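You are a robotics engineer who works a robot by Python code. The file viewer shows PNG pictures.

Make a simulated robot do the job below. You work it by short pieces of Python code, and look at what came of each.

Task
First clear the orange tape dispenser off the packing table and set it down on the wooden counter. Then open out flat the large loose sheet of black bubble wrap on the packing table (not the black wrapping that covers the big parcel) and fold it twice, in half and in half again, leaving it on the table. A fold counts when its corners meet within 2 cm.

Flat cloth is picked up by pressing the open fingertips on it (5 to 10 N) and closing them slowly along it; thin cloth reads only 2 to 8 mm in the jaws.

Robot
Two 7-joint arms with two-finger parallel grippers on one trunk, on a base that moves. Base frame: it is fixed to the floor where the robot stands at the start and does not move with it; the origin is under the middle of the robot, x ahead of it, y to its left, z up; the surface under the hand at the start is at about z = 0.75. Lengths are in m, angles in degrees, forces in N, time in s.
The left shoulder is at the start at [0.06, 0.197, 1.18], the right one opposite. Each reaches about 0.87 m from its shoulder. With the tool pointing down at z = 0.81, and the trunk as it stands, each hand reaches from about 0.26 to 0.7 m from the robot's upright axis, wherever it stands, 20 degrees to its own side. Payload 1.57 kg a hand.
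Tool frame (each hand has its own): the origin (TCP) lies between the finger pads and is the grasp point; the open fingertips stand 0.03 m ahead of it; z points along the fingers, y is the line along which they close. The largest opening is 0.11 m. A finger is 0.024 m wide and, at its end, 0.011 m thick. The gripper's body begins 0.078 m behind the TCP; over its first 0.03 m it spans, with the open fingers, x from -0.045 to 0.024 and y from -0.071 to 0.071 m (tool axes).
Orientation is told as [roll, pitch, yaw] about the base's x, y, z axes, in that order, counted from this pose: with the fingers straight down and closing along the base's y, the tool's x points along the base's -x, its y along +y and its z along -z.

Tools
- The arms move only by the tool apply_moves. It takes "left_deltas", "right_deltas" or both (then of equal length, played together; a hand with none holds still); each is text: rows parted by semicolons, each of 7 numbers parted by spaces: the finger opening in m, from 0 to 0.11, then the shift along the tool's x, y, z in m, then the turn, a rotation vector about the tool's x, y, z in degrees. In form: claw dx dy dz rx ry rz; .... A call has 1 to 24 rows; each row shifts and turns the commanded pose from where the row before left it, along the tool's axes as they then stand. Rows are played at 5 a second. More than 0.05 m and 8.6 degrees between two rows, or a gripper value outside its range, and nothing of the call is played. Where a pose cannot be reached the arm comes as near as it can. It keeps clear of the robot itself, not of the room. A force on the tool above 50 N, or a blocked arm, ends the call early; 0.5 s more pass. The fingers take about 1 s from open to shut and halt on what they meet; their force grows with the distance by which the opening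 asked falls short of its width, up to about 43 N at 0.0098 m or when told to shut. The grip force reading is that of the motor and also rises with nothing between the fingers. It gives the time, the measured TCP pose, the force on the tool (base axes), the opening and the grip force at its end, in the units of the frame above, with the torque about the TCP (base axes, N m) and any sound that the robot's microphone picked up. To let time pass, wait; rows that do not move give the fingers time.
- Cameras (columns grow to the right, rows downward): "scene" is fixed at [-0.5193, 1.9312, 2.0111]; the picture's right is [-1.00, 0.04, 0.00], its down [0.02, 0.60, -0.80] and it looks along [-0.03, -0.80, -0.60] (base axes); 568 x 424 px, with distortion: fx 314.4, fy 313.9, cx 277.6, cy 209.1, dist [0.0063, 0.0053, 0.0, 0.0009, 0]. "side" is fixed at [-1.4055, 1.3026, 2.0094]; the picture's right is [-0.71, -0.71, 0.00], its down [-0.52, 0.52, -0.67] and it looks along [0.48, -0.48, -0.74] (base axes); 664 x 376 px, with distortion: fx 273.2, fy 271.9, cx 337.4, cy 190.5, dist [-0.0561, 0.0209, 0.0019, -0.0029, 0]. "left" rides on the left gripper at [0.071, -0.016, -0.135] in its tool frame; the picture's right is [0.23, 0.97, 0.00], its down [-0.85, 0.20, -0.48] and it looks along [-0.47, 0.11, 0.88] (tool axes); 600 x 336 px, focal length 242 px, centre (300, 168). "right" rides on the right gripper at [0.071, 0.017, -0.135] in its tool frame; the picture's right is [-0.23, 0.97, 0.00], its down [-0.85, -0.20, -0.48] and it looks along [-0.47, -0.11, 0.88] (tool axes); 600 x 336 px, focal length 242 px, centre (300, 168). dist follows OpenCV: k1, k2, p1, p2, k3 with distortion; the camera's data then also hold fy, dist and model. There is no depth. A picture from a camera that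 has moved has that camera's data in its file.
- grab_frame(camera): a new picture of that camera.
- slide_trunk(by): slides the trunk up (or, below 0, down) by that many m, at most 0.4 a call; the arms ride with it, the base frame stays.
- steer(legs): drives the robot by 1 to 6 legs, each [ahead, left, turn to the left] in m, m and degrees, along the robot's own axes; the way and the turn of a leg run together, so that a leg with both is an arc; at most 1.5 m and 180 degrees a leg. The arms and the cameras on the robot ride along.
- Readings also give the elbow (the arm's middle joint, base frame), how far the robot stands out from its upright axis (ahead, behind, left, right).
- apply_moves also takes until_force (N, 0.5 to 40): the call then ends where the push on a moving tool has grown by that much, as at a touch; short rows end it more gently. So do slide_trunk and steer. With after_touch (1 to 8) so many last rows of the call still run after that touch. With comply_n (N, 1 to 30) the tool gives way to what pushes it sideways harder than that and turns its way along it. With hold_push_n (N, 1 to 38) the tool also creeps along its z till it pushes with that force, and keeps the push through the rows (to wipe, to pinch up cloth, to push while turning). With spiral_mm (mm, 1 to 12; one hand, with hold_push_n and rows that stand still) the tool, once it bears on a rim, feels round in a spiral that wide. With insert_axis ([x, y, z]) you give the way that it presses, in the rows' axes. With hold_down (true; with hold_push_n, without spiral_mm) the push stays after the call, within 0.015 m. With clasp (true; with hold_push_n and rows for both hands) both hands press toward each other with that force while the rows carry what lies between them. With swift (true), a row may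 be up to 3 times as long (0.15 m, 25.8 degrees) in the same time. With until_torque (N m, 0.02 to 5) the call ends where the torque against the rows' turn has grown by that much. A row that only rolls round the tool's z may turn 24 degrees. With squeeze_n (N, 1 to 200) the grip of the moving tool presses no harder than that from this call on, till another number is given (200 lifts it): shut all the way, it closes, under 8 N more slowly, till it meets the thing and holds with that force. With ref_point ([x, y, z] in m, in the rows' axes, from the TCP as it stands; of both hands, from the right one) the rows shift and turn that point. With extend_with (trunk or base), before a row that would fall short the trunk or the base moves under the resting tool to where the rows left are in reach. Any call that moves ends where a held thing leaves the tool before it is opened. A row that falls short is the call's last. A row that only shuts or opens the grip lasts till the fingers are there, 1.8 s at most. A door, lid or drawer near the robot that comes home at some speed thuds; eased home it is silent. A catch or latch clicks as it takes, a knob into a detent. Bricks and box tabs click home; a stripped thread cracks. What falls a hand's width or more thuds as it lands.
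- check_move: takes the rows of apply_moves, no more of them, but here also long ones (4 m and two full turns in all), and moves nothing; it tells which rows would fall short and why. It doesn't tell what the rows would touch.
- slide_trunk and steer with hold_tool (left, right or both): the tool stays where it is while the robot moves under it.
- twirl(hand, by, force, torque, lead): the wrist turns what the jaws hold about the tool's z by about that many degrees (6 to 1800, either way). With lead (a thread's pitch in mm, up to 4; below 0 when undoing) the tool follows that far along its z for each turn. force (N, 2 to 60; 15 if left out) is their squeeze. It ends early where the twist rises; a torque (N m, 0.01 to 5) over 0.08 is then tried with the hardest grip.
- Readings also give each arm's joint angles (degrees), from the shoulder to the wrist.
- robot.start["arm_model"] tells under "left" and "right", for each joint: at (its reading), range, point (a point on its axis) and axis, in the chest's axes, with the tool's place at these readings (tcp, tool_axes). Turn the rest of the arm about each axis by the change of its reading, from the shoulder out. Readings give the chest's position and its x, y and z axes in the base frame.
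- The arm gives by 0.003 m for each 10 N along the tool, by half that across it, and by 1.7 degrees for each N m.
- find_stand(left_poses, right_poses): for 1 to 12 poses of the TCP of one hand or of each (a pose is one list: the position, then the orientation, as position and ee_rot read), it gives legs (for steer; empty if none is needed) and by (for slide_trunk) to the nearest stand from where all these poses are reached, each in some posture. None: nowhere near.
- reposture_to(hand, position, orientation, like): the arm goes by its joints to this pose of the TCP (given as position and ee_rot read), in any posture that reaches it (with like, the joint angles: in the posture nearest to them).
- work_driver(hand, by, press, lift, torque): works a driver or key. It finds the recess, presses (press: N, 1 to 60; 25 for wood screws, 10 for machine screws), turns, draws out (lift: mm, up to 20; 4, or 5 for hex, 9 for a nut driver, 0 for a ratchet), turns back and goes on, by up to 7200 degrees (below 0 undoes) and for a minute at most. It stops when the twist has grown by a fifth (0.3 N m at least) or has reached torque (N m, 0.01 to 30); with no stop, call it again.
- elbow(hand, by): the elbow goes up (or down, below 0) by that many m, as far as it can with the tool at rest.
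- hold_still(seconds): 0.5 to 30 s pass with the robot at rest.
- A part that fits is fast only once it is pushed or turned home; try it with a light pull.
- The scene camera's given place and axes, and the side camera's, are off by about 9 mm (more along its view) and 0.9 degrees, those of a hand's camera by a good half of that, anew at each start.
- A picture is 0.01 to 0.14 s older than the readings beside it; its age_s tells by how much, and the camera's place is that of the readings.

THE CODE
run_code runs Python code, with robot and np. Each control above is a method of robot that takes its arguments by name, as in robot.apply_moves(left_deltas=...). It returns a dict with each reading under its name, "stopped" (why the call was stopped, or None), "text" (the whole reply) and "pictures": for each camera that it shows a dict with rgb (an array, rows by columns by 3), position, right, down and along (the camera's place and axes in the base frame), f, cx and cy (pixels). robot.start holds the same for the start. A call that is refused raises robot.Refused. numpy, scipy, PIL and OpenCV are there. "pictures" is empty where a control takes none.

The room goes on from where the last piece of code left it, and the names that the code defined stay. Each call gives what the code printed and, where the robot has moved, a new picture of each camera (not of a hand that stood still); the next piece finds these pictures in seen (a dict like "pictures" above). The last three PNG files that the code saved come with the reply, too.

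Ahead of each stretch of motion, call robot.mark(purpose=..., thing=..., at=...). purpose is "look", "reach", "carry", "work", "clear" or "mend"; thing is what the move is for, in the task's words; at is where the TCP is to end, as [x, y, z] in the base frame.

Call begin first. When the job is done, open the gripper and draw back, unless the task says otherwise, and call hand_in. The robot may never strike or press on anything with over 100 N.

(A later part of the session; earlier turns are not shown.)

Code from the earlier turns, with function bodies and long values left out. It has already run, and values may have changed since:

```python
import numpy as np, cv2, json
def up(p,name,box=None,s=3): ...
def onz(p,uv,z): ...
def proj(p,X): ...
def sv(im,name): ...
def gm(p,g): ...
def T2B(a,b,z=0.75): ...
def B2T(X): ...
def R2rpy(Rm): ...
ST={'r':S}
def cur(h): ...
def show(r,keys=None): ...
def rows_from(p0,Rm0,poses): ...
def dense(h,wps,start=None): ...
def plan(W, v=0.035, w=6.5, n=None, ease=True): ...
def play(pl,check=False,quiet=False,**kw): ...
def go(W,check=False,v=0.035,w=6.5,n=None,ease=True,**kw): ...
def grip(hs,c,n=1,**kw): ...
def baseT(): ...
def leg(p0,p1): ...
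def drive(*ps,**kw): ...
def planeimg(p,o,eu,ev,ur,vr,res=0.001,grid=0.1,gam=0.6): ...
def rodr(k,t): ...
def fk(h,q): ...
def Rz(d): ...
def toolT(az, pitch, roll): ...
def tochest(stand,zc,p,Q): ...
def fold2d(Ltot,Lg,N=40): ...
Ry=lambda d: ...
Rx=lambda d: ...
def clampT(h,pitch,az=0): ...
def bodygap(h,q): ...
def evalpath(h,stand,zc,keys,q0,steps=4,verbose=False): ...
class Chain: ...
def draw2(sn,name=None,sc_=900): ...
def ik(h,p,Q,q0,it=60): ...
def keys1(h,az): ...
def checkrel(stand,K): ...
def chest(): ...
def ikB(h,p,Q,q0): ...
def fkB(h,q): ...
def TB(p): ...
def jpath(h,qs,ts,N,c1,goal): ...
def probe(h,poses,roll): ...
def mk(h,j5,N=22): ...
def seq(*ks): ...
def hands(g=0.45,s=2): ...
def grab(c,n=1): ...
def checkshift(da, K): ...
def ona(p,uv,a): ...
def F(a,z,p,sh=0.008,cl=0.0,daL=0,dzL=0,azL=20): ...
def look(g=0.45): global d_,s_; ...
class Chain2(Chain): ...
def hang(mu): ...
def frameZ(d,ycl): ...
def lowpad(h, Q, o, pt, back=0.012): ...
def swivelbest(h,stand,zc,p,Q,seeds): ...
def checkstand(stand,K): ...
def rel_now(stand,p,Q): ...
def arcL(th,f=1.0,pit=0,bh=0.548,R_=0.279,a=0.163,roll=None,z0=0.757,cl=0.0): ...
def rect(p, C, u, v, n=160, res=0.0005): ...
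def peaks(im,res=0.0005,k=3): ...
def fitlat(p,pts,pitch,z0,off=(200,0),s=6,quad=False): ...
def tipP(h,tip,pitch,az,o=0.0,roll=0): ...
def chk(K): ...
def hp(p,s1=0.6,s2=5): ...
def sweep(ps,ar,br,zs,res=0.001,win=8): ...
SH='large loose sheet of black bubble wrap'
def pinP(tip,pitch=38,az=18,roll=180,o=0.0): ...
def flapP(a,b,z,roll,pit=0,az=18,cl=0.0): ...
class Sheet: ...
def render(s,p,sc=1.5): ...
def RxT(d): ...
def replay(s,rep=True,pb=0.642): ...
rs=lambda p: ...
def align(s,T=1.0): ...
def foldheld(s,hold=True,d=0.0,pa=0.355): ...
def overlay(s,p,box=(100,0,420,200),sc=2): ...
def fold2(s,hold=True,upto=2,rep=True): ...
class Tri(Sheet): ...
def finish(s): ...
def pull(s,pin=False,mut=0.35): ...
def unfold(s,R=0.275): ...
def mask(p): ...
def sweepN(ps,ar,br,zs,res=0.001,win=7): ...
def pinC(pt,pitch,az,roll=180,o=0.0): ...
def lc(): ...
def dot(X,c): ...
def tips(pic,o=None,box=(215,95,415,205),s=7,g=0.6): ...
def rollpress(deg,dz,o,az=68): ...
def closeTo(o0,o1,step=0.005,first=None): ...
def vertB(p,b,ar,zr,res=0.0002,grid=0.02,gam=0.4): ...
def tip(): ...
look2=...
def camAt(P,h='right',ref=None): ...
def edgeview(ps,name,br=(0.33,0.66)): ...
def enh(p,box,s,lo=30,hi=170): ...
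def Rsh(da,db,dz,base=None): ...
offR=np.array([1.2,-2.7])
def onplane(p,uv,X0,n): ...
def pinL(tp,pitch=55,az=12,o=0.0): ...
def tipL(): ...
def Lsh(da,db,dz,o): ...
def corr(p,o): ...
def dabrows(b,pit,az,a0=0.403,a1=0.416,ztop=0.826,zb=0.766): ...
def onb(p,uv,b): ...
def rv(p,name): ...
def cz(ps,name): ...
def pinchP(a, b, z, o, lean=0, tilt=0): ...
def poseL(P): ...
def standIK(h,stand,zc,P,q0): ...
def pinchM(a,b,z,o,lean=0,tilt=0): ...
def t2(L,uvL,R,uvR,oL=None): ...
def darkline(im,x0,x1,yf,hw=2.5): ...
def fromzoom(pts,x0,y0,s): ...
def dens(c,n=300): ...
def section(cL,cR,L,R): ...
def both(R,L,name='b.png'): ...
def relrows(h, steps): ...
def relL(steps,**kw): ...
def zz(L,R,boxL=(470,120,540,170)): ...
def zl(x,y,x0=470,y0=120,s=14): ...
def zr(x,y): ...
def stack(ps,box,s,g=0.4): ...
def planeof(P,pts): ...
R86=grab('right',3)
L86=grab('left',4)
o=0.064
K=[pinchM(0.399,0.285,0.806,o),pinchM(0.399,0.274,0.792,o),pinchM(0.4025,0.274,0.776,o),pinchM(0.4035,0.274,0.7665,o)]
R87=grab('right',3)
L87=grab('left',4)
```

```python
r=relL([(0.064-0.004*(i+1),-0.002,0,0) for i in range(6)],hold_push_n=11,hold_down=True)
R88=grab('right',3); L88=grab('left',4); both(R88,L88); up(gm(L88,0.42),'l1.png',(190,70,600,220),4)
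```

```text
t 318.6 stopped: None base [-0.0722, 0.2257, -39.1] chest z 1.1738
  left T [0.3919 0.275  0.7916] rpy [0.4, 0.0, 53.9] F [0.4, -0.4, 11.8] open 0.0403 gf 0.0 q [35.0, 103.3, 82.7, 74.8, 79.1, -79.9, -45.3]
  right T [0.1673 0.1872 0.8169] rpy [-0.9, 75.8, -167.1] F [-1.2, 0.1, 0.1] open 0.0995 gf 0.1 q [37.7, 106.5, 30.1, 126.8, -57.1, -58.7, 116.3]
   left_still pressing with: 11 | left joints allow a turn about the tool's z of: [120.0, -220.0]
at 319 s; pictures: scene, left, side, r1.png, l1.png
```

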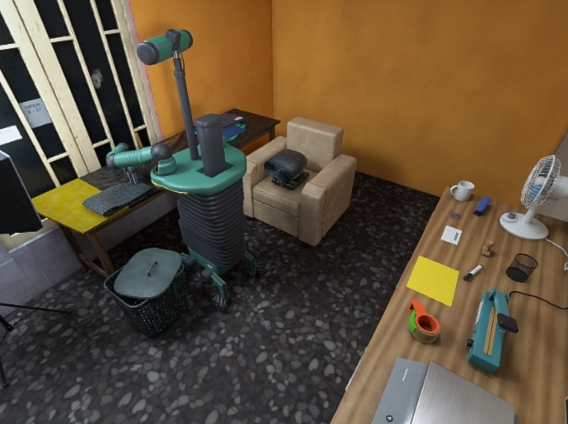

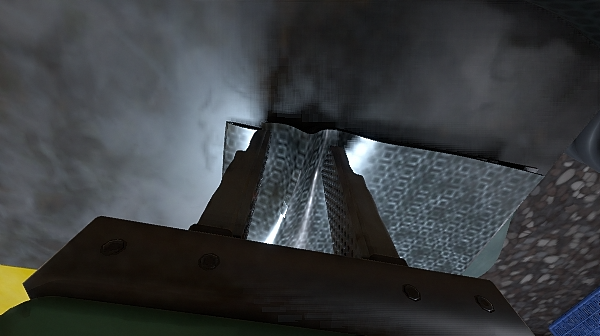

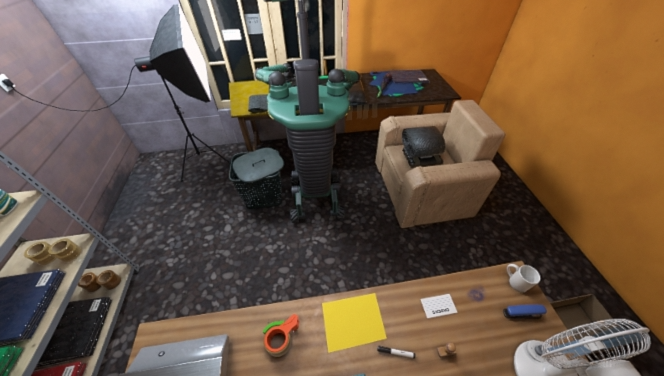

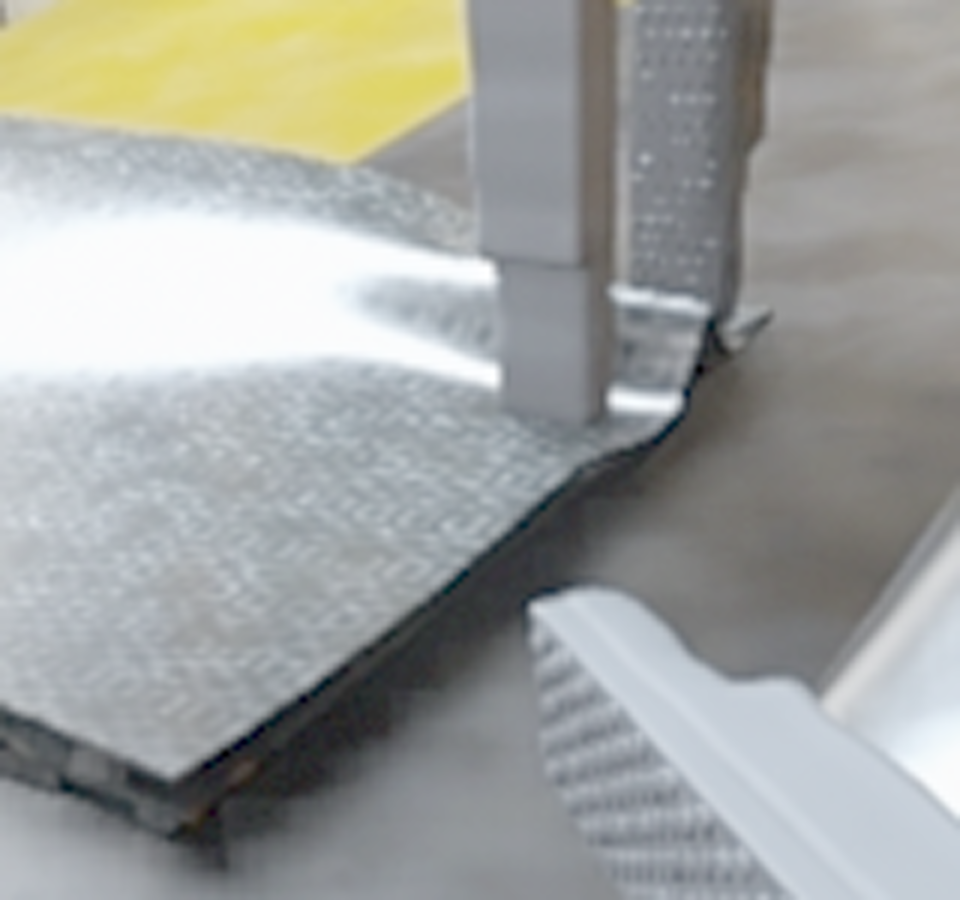

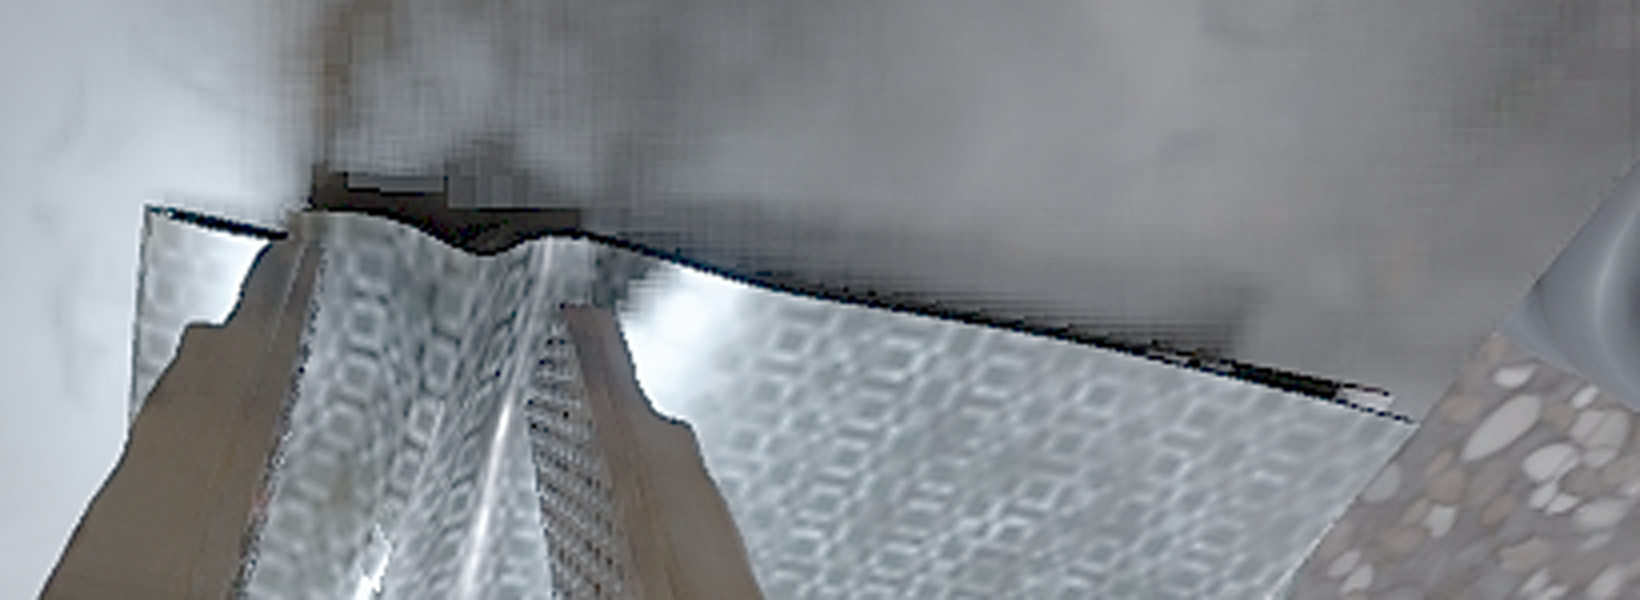

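```python
r=relL([(0.035,0.0025,0,0),(0.035,0,0,0)],hold_push_n=11,hold_down=True)
R89=grab('right',2); L89=grab('left',2)
r=relL([(0.035+0.0068*(i+1),0.0034,0,0) for i in range(4)],hold_push_n=5)
R90=grab('right',2); L90=grab('left',2)
robot.mark(purpose='clear',thing=SH,at=[float(x) for x in pinchM(0.405,0.276,0.81,0.064)[0]])
p,Q=cur('left'); t=B2T(p)
r=go({'left':[pinchM(t[0],t[1],0.775,0.063),pinchM(t[0]-0.002,t[1]+0.002,0.81,0.063)]},v=0.014)
R91=grab('right',3); L91=grab('left',4); both(R91,L91); up(gm(L91,0.42),'l1.png',(190,70,600,220),4)
sv(np.hstack([cv2.resize(gm(p,0.33)[130:165,285:325],None,fx=9,fy=9,interpolation=cv2.INTER_CUBIC) for p in (R88,R89,R90,R91)]),'c.png')
```

```text
t 319.7 stopped: None base [-0.0722, 0.2257, -39.1] chest z 1.1737
  left T [0.3957 0.2742 0.7906] rpy [0.3, -0.2, 53.7] F [-1.8, 1.0, 11.0] open 0.0355 gf 1.6 q [34.7, 103.3, 82.6, 74.4, 79.1, -79.8, -45.7]
  right T [0.1667 0.1871 0.8175] rpy [-0.8, 75.7, -167.0] F [-0.6, -0.2, 0.3] open 0.0995 gf 0.1 q [37.7, 106.5, 30.1, 126.8, -57.1, -58.7, 116.3]
   left_still pressing with: 11 | left joints allow a turn about the tool's z of: [120.0, -220.0]
t 320.9 stopped: None base [-0.0721, 0.2257, -39.1] chest z 1.1733
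  left T [0.4072 0.2749 0.792 ] rpy [0.5, -0.1, 53.8] F [-1.0, 0.9, 5.7] open 0.0622 gf 1.0 q [32.5, 103.1, 83.2, 69.9, 80.1, -79.7, -48.1]
  right T [0.1671 0.1873 0.8174] rpy [-0.7, 75.6, -167.0] F [0.1, 0.4, 1.0] open 0.0995 gf 0.1 q [37.7, 106.5, 30.1, 126.9, -57.1, -58.7, 116.3]
   left joints allow a turn about the tool's z of: [120.0, -220.0]
t 322.3 stopped: None base [-0.0721, 0.2257, -39.1] chest z 1.1741
  left T [0.4059 0.2757 0.8372] rpy [-0.3, 0.0, 53.3] F [0.3, 0.2, -0.3] open 0.0625 gf 0.0 q [35.0, 98.7, 85.0, 75.7, 82.4, -82.7, -46.1]
  right T [0.1667 0.188  0.8177] rpy [-0.8, 75.6, -167.1] F [0.0, -0.3, -0.1] open 0.0995 gf 0.0 q [37.7, 106.5, 30.1, 126.9, -57.1, -58.8, 116.2]
   left joints allow a turn about the tool's z of: [120.0, -220.0]
at 322 s; pictures: scene, left, side, r1.png, l1.png, c.png
```

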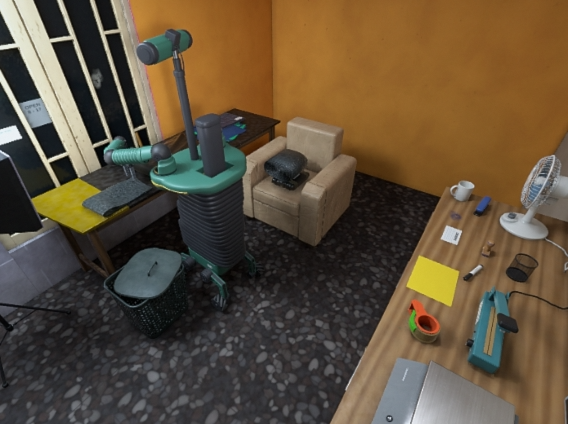

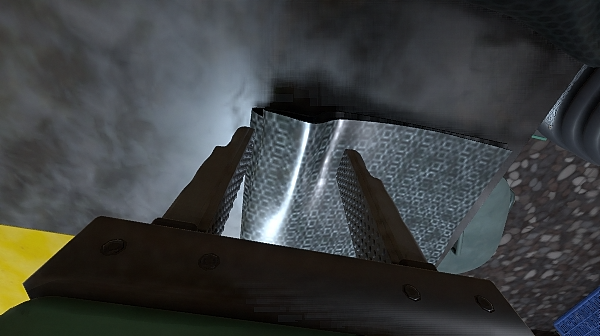

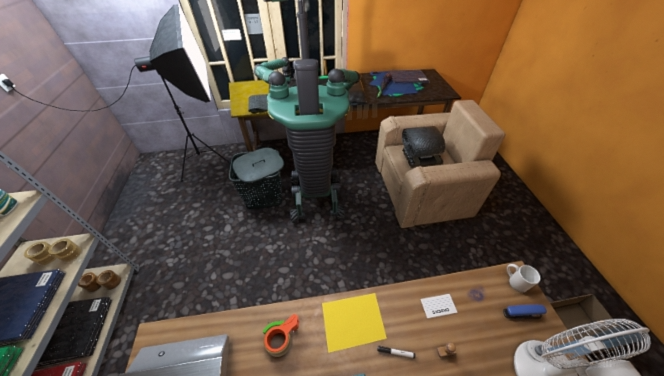

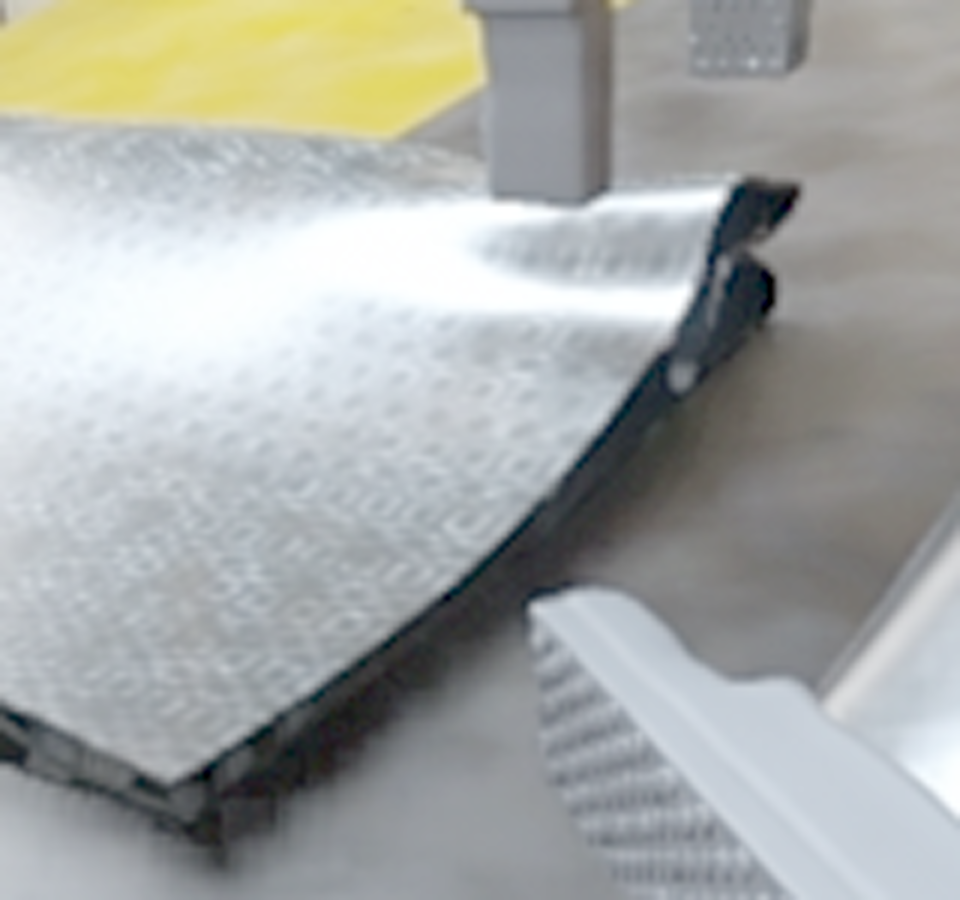

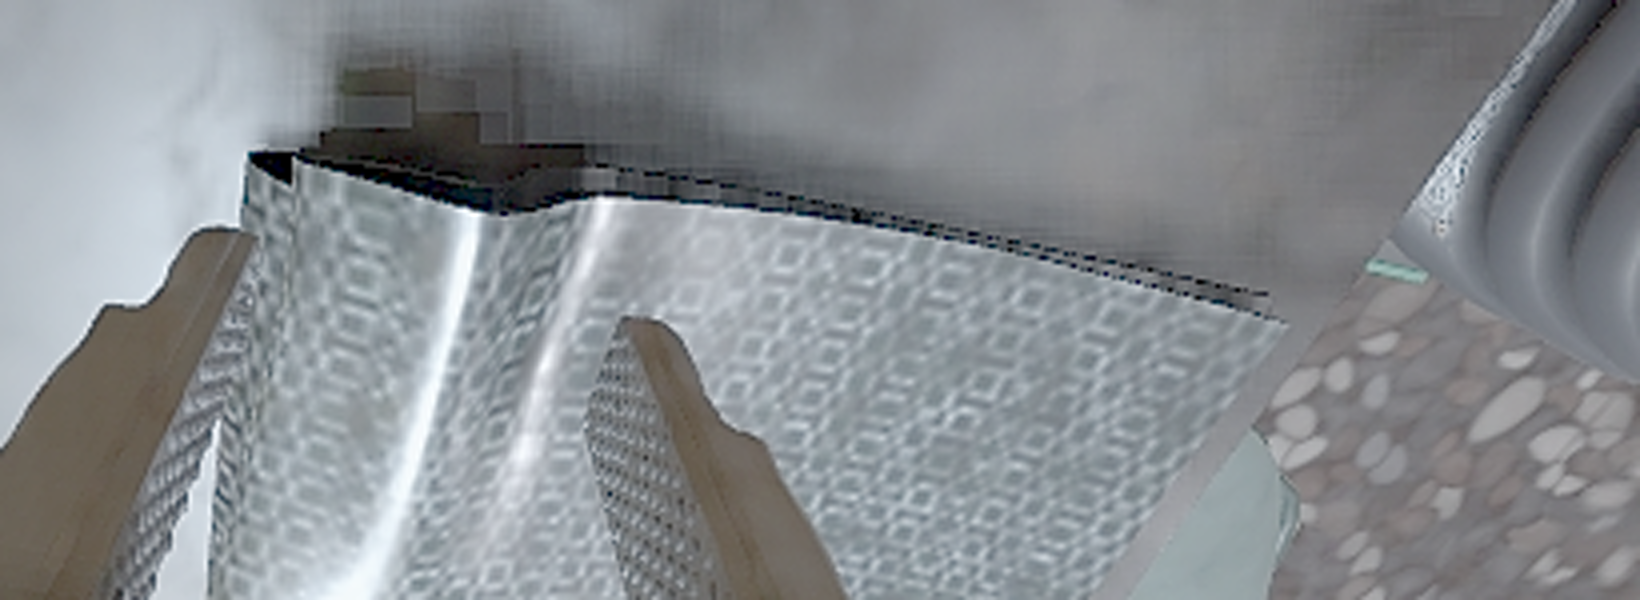

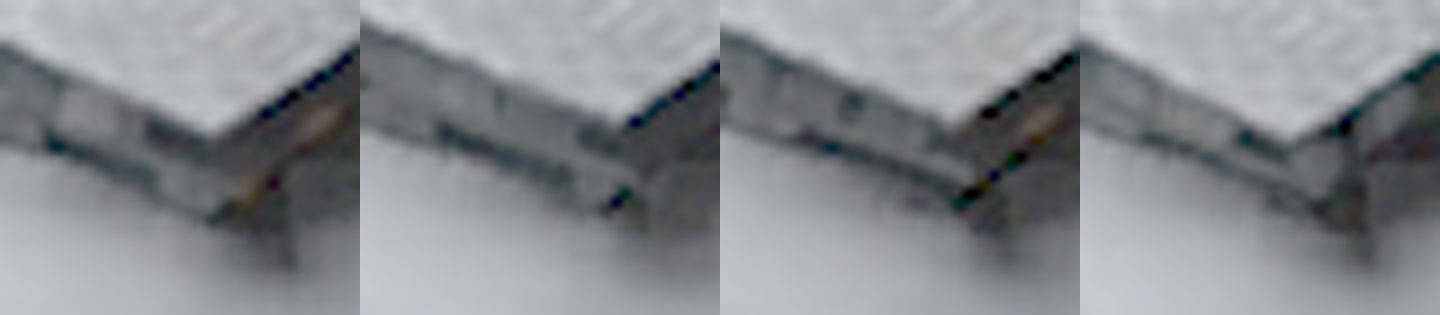

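```python
R91=grab('right',6); L91=grab('left',6)
zz(L91,R91,(470,120,540,170)); up(gm(L91,0.4),'l2.png',(240,90,360,140),12)
```

```text
at 322 s; pictures: r1.png, l1.png, l2.png
```

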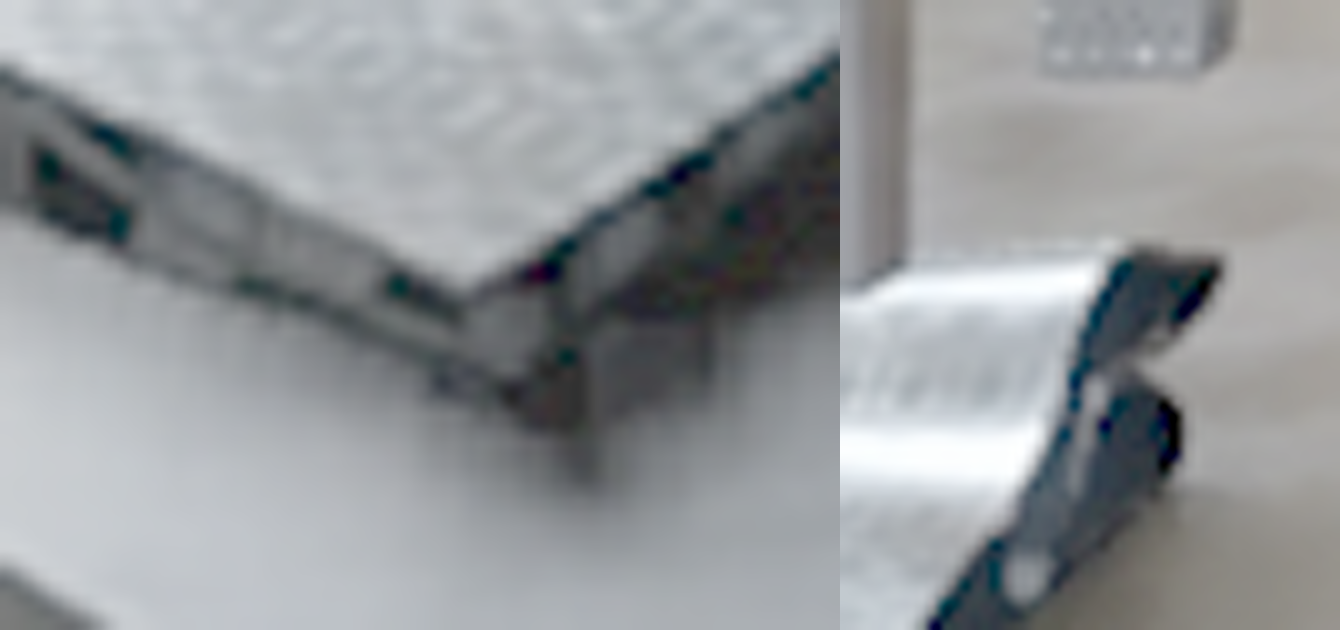

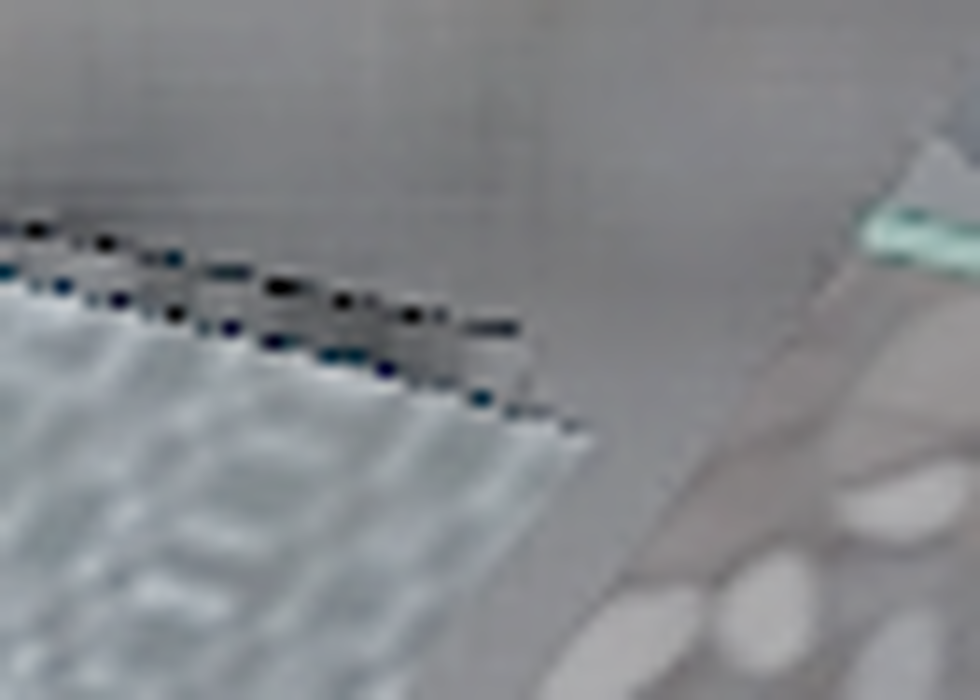

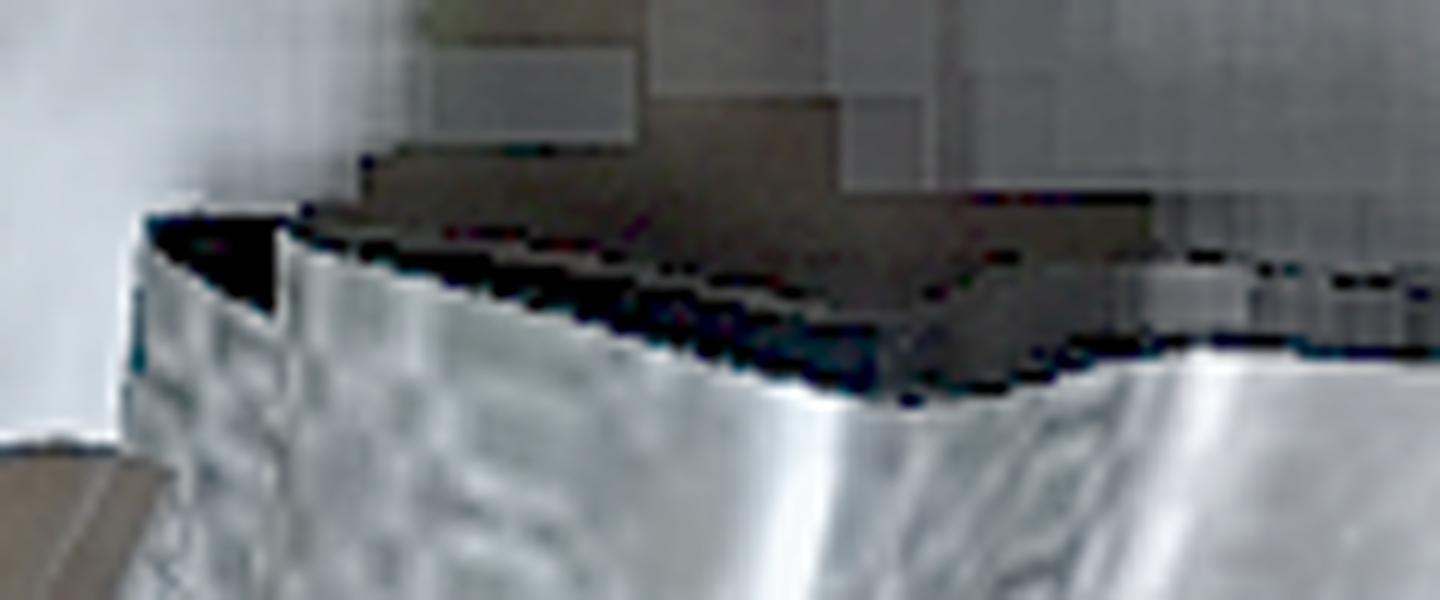

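```python
for nm,ul,ur in [('L4',zl(600,437),zr(462,298)),('L3',zl(550,335),zr(530,385)),('up',zl(278,222,240,90,12),zr(1225,260)),('ridge',zl(905,402,240,90,12),zr(1128,250)),('low',zl(148,220,240,90,12),zr(1178,440))]:
    print(nm,*t2(L91,ul,R91,ur))
print('L1',B2T(onz(corr(R91,offR),zr(490,410),0.7555)),B2T(onz(corr(R91,offR),zr(520,420),0.7555)))
up(gm(R91,0.5),'r2.png',(150,15,430,170),5)
up(gm(R91,0.28),'r1.png',(290,30,425,165),9)
s_,d_=look2()
```

```text
L4 [0.2144 0.2439 0.7722] [0.0005 0.0005]
L3 [0.2152 0.2397 0.7654] [0.0004 0.0004]
up [0.4355 0.2565 0.782 ] [0.0031 0.0031]
ridge [0.3962 0.2516 0.7988] [0.0002 0.0002]
low [0.4474 0.267  0.751 ] [0.0037 0.0037]
L1 [0.21841263 0.25059168 0.7555    ] [0.21887161 0.24778462 0.7555    ]
at 322 s; pictures: r2.png, r1.png, a.png
```

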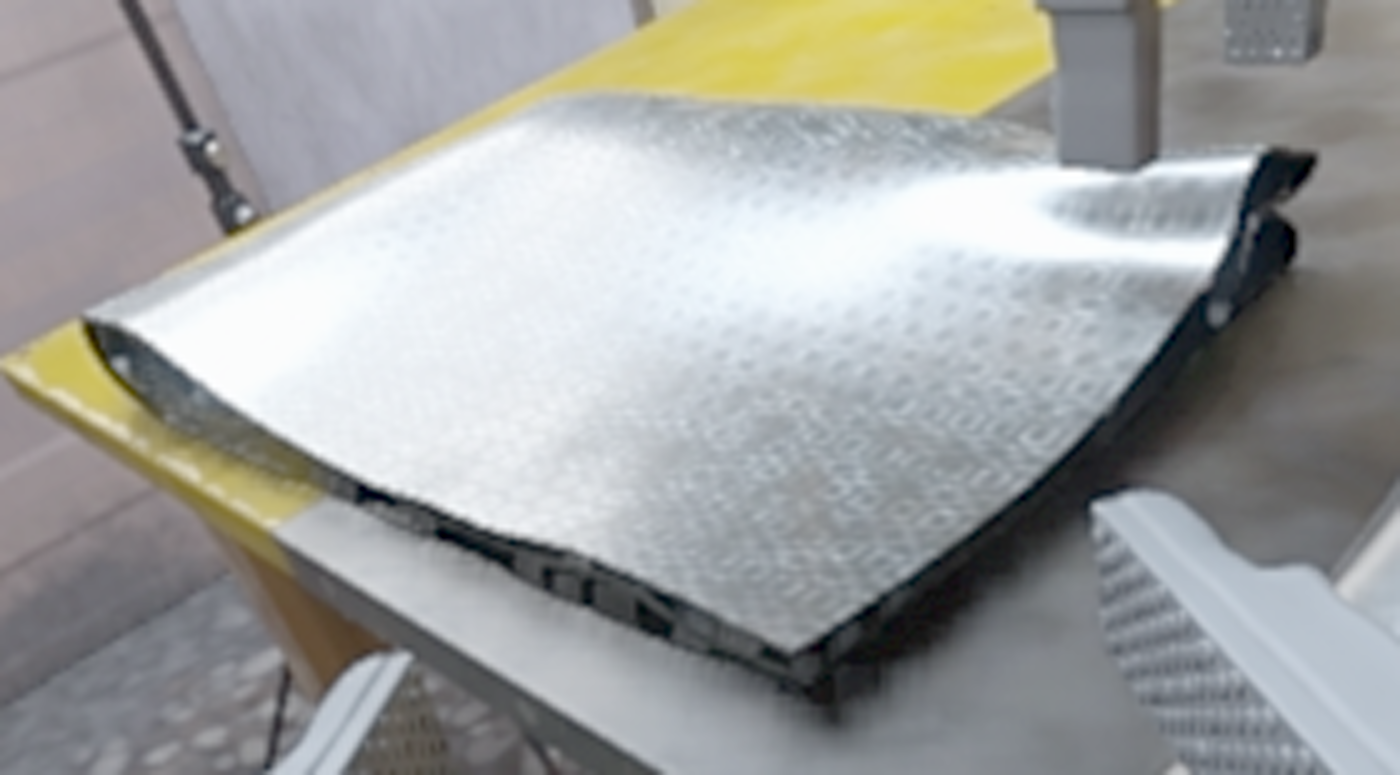

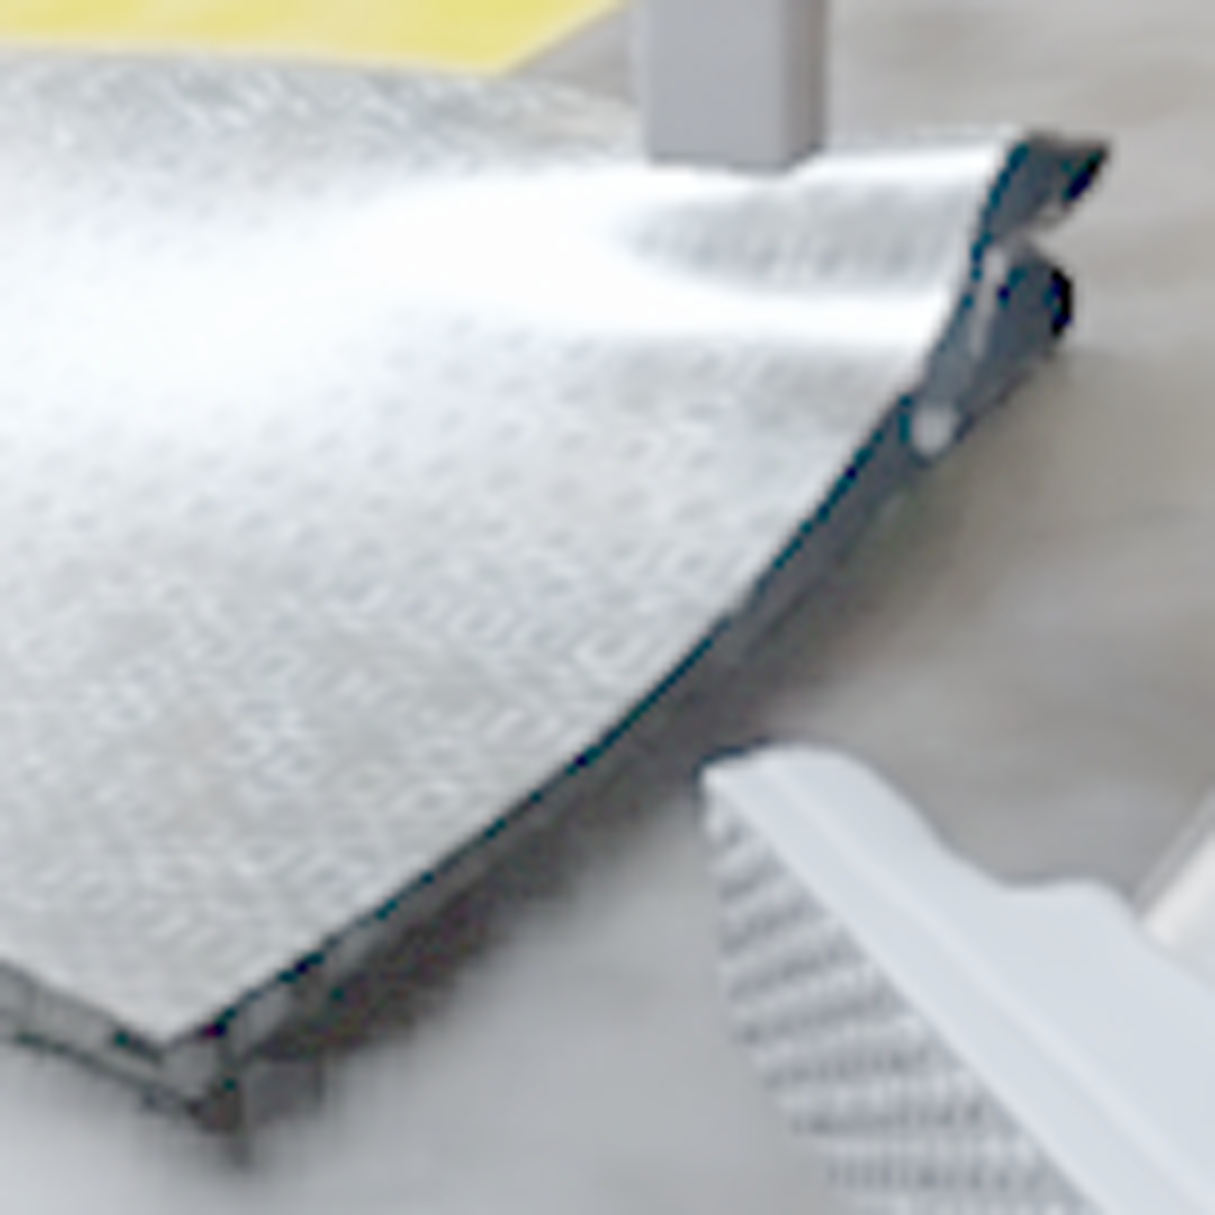

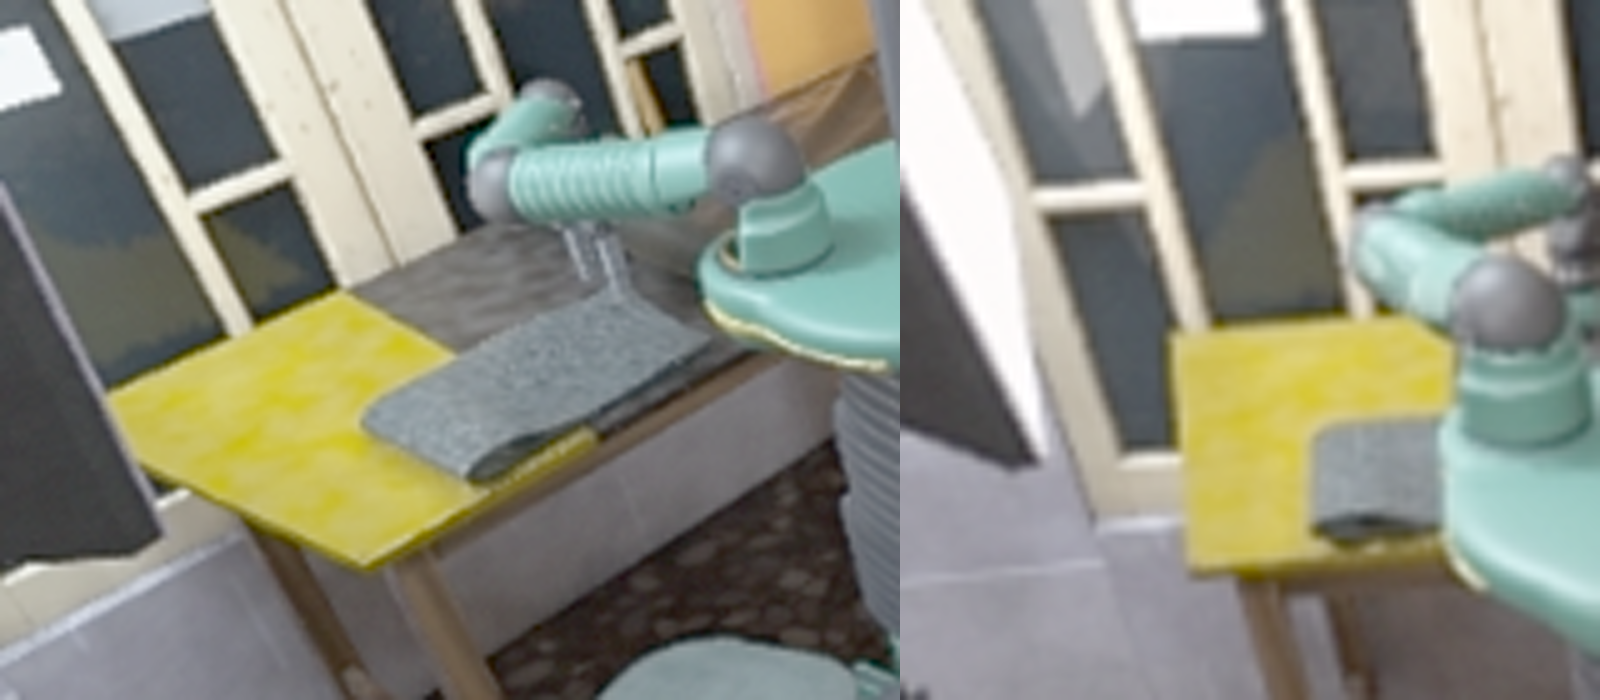

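```python
sv(np.hstack([cv2.resize(gm(p,0.33)[35:105,370:425],None,fx=9,fy=9,interpolation=cv2.INTER_CUBIC) for p in (R89,R90,R91)]),'r1.png')
sv(stack([L89,L90],(215,95,420,175),7),'l1.png')
Rc=corr(R91,offR)
for u in fromzoom([(1068,335),(1070,300),(1058,275),(1030,250),(1000,245),(990,300),(960,370),(935,450),(1000,395)],290,30,9): print(np.round(u,1),np.round(onb(Rc,u,0.265),4),np.round(onb(Rc,u,0.252),4))
```

```text
[408.2  66.7] [0.4364 0.265  0.7518] [0.412  0.252  0.7642]
[408.4  62.8] [0.4362 0.265  0.7575] [0.4118 0.252  0.7695]
[407.1  60.1] [0.4319 0.265  0.7633] [0.4079 0.252  0.7749]
[403.9  57.3] [0.4231 0.265  0.7708] [0.3997 0.252  0.7819]
[400.6  56.7] [0.4144 0.265  0.7752] [0.3916 0.252  0.7859]
[399.5  62.8] [0.4123 0.265  0.7677] [0.3897 0.252  0.779 ]
[396.2  70.6] [0.4047 0.265  0.7602] [0.3827 0.252  0.772 ]
[393.4  79.5] [0.3985 0.265  0.7502] [0.377  0.252  0.7627]
[400.6  73.4] [0.4167 0.265  0.7507] [0.3938 0.252  0.7632]
at 322 s; pictures: r1.png, l1.png
```

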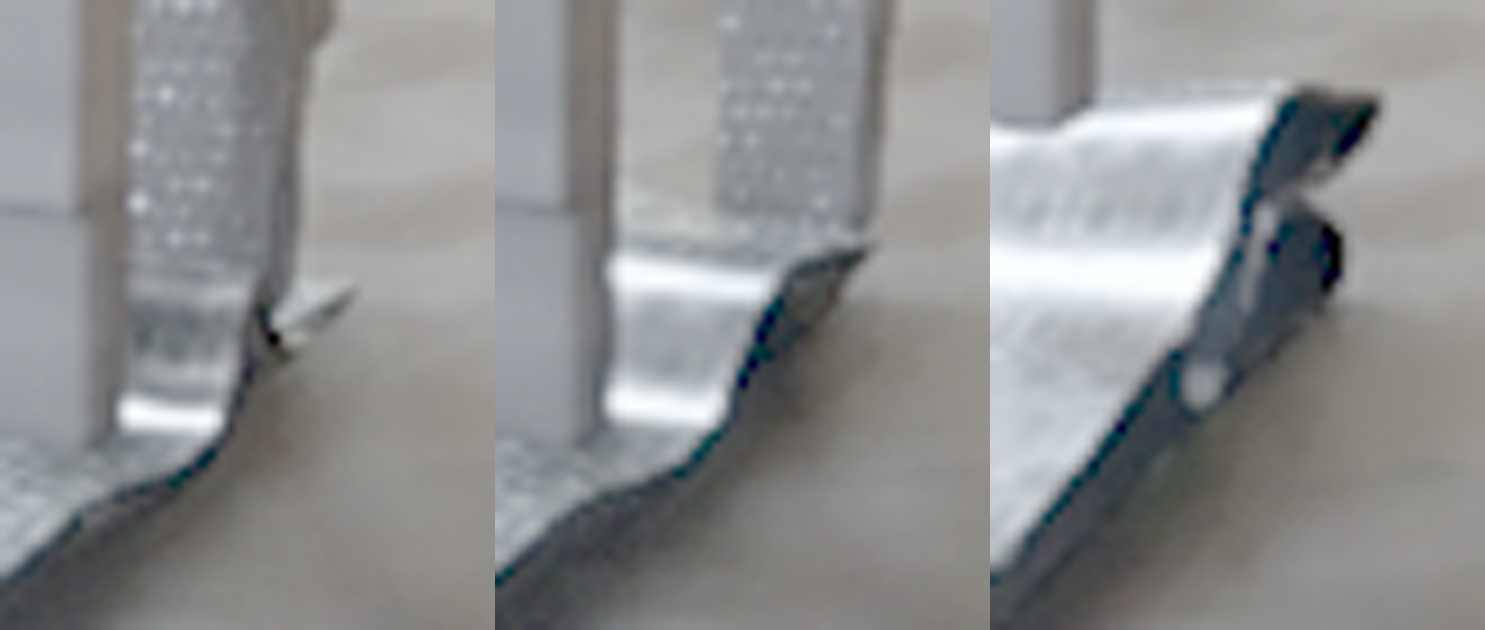

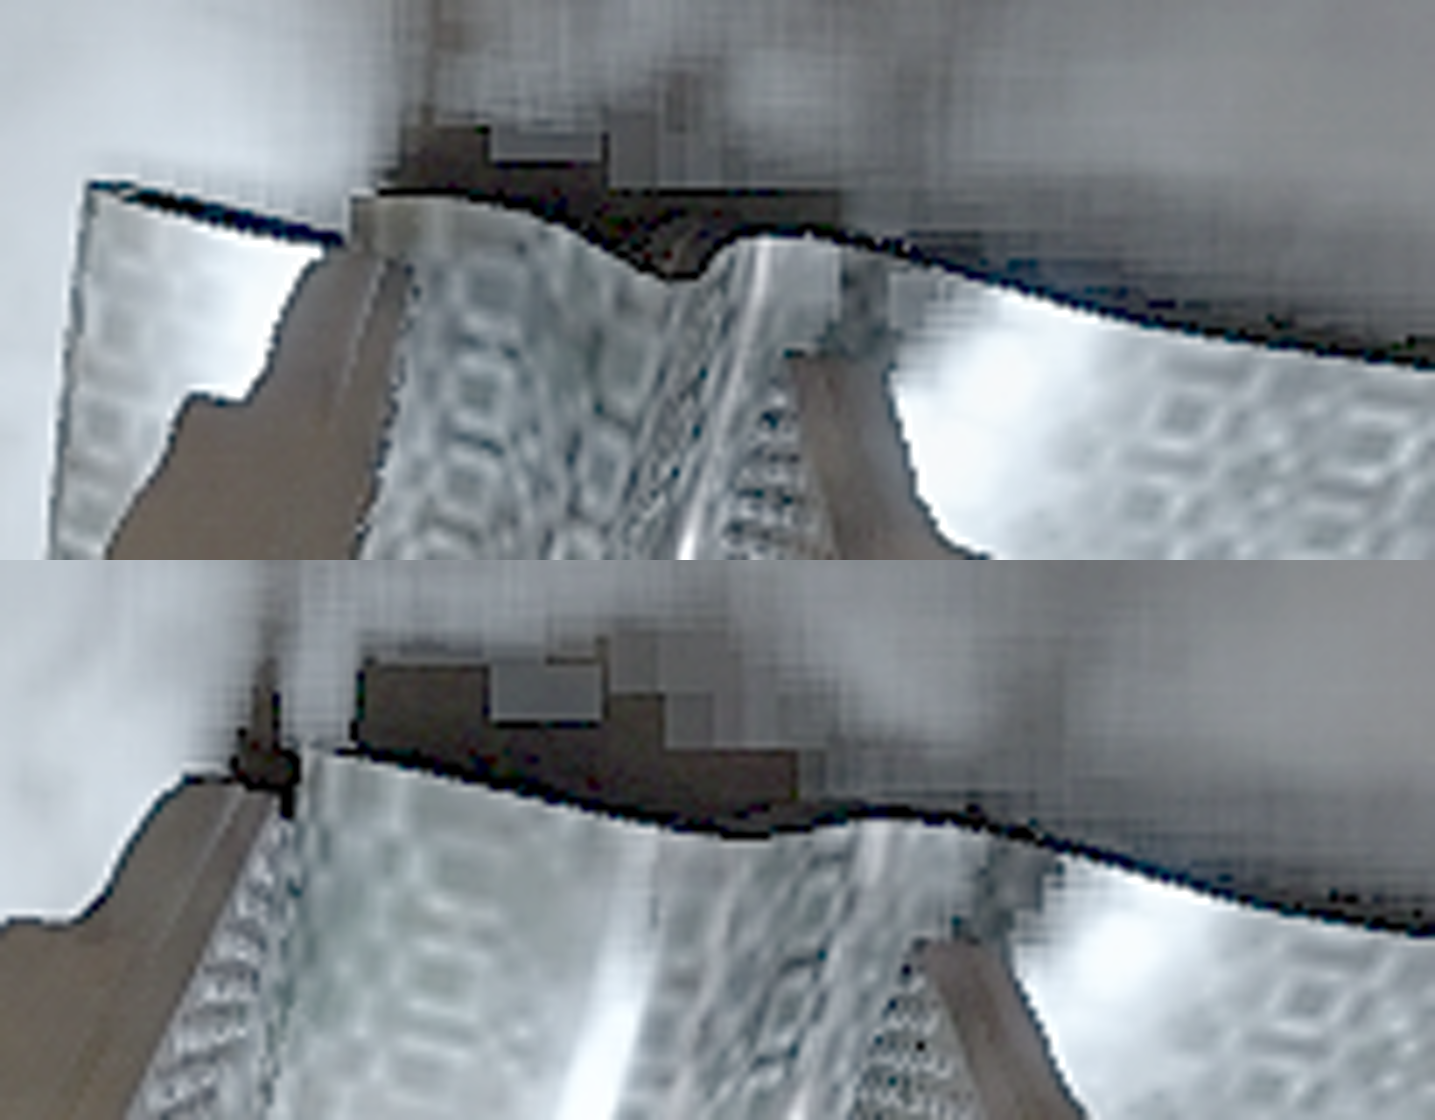

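```python
for az,tp,pit in ((50,(0.155,0.19,0.722),0),(58,(0.145,0.205,0.722),0),(65,(0.135,0.215,0.722),0),(58,(0.15,0.21,0.74),-8)):
    K=[pinP((0.16,0.195,0.79),9,(50+az)/2,180,0.02),pinP(tp,pit,az,180,0.0)]
    P=K[-1]; cam=B2T(P[0]+P[1]@np.array([0.071,0.017,-0.135]))
    body=[np.round(B2T(P[0]+P[1]@np.array([x,y,z])),3) for x,y,z in((0,0.071,-0.078),(0,-0.071,-0.078))]
    q,e=ikB('right',P[0],P[1],ST['r']['right_joint angles'])
    print(az,np.round(cam,3),body,np.round(q),e); go({'right':K},check=True)
```

```text
50 [0.062 0.053 0.805] [array([0.14 , 0.062, 0.734]), array([0.031, 0.153, 0.734])] [ 50. 128.  20.  98. -96. -61. 137.] 4.0386545170563006e-05
5 every row is in reach
58 [0.072 0.056 0.805] [array([0.148, 0.076, 0.734]), array([0.028, 0.151, 0.734])] [  46.  125.   22.   97. -101.  -58.  144.] 0.00013571325127399877
5 every row is in reach
65 [0.081 0.058 0.805] [array([0.154, 0.087, 0.734]), array([0.025, 0.147, 0.734])] [  42.  123.   23.   95. -106.  -56.  150.] 1.4542765138615993e-05
6 every row is in reach
58 [0.072 0.053 0.799] [array([0.153, 0.08 , 0.737]), array([0.032, 0.156, 0.737])] [  43.  128.   23.   91. -107.  -66.  149.] 5.597010759572956e-05
6 right hand would fall short: row 6 (row 6: the arm would meet the robot's body; short by 0.009 m and 2.0 degrees; the last pose is in reach with the trunk moved by -0.05 m; with extend_with the robot looks for a place from which the rows are in reach)
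at 322 s; pictures: scene, side
```

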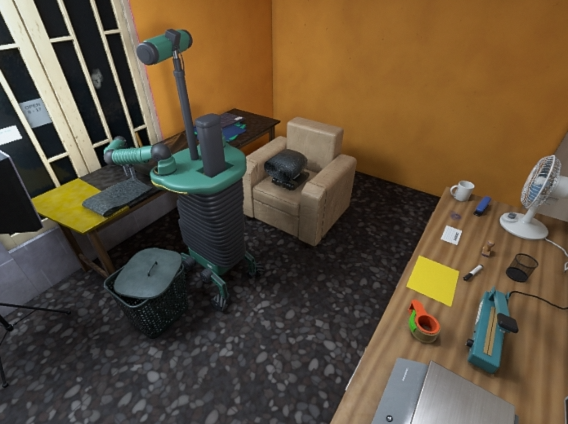

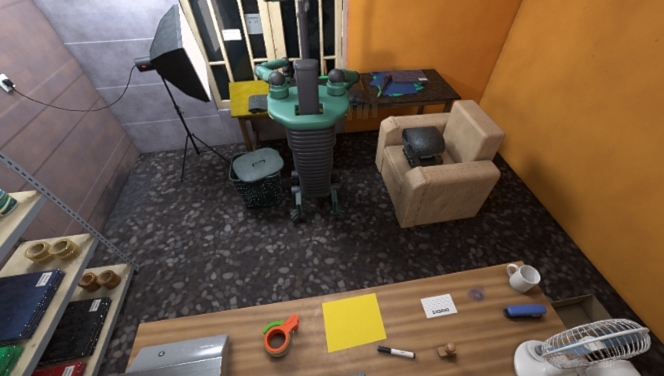

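```python
for u in ((356,198),(573,247),(599,228),(402,194)): print(np.round(B2T(onz(corr(R91,offR),u,0.752)),3),np.round(B2T(onz(corr(R91,offR),u,0.77)),3))
K=[pinP((0.158,0.19,0.792),10,50,180,0.045),pinP((0.15,0.187,0.722),0,50,180,0.02)]
assert min(B2T(onz(corr(R91,offR),u,0.77))[0] for u in ((356,198),(573,247),(599,228),(402,194)))>0.155
robot.mark(purpose='look',thing=SH,at=[float(x) for x in K[-1][0]])
r=go({'right':K},v=0.02)
R92=grab('right',8)
up(gm(R92,0.45),'r.png',None,2)
u=proj(corr(R92,offR),T2B(0.218,0.245,0.762))[0]; print(u)
x,y=int(u[0]),int(u[1]); up(gm(R92,0.35),'r1.png',(x-45,y-28,x+45,y+22),15)
```

```text
[0.203 0.178 0.752] [0.192 0.169 0.77 ]
[0.25  0.054 0.752] [0.234 0.058 0.77 ]
[0.272 0.047 0.752] [0.254 0.051 0.77 ]
[0.228 0.151 0.752] [0.215 0.144 0.77 ]
t 325.0 stopped: None base [-0.0721, 0.2257, -39.1] chest z 1.174
  left T [0.4059 0.2755 0.8368] rpy [-0.3, 0.0, 53.4] F [0.4, -0.4, 0.9] open 0.0625 gf 0.0 q [34.9, 98.8, 85.0, 75.5, 82.4, -82.7, -46.2]
  right T [0.1301 0.1634 0.7343] rpy [-27.5, 89.8, 166.2] F [-0.6, 0.6, 0.4] open 0.0224 gf 0.1 q [52.1, 128.0, 19.4, 99.2, -98.1, -60.2, 136.9]
   right joints allow a turn about the tool's z of: [30.0, -260.0]
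[309.25329105  81.31587003]
at 325 s; pictures: scene, right, side, r.png, r1.png
```

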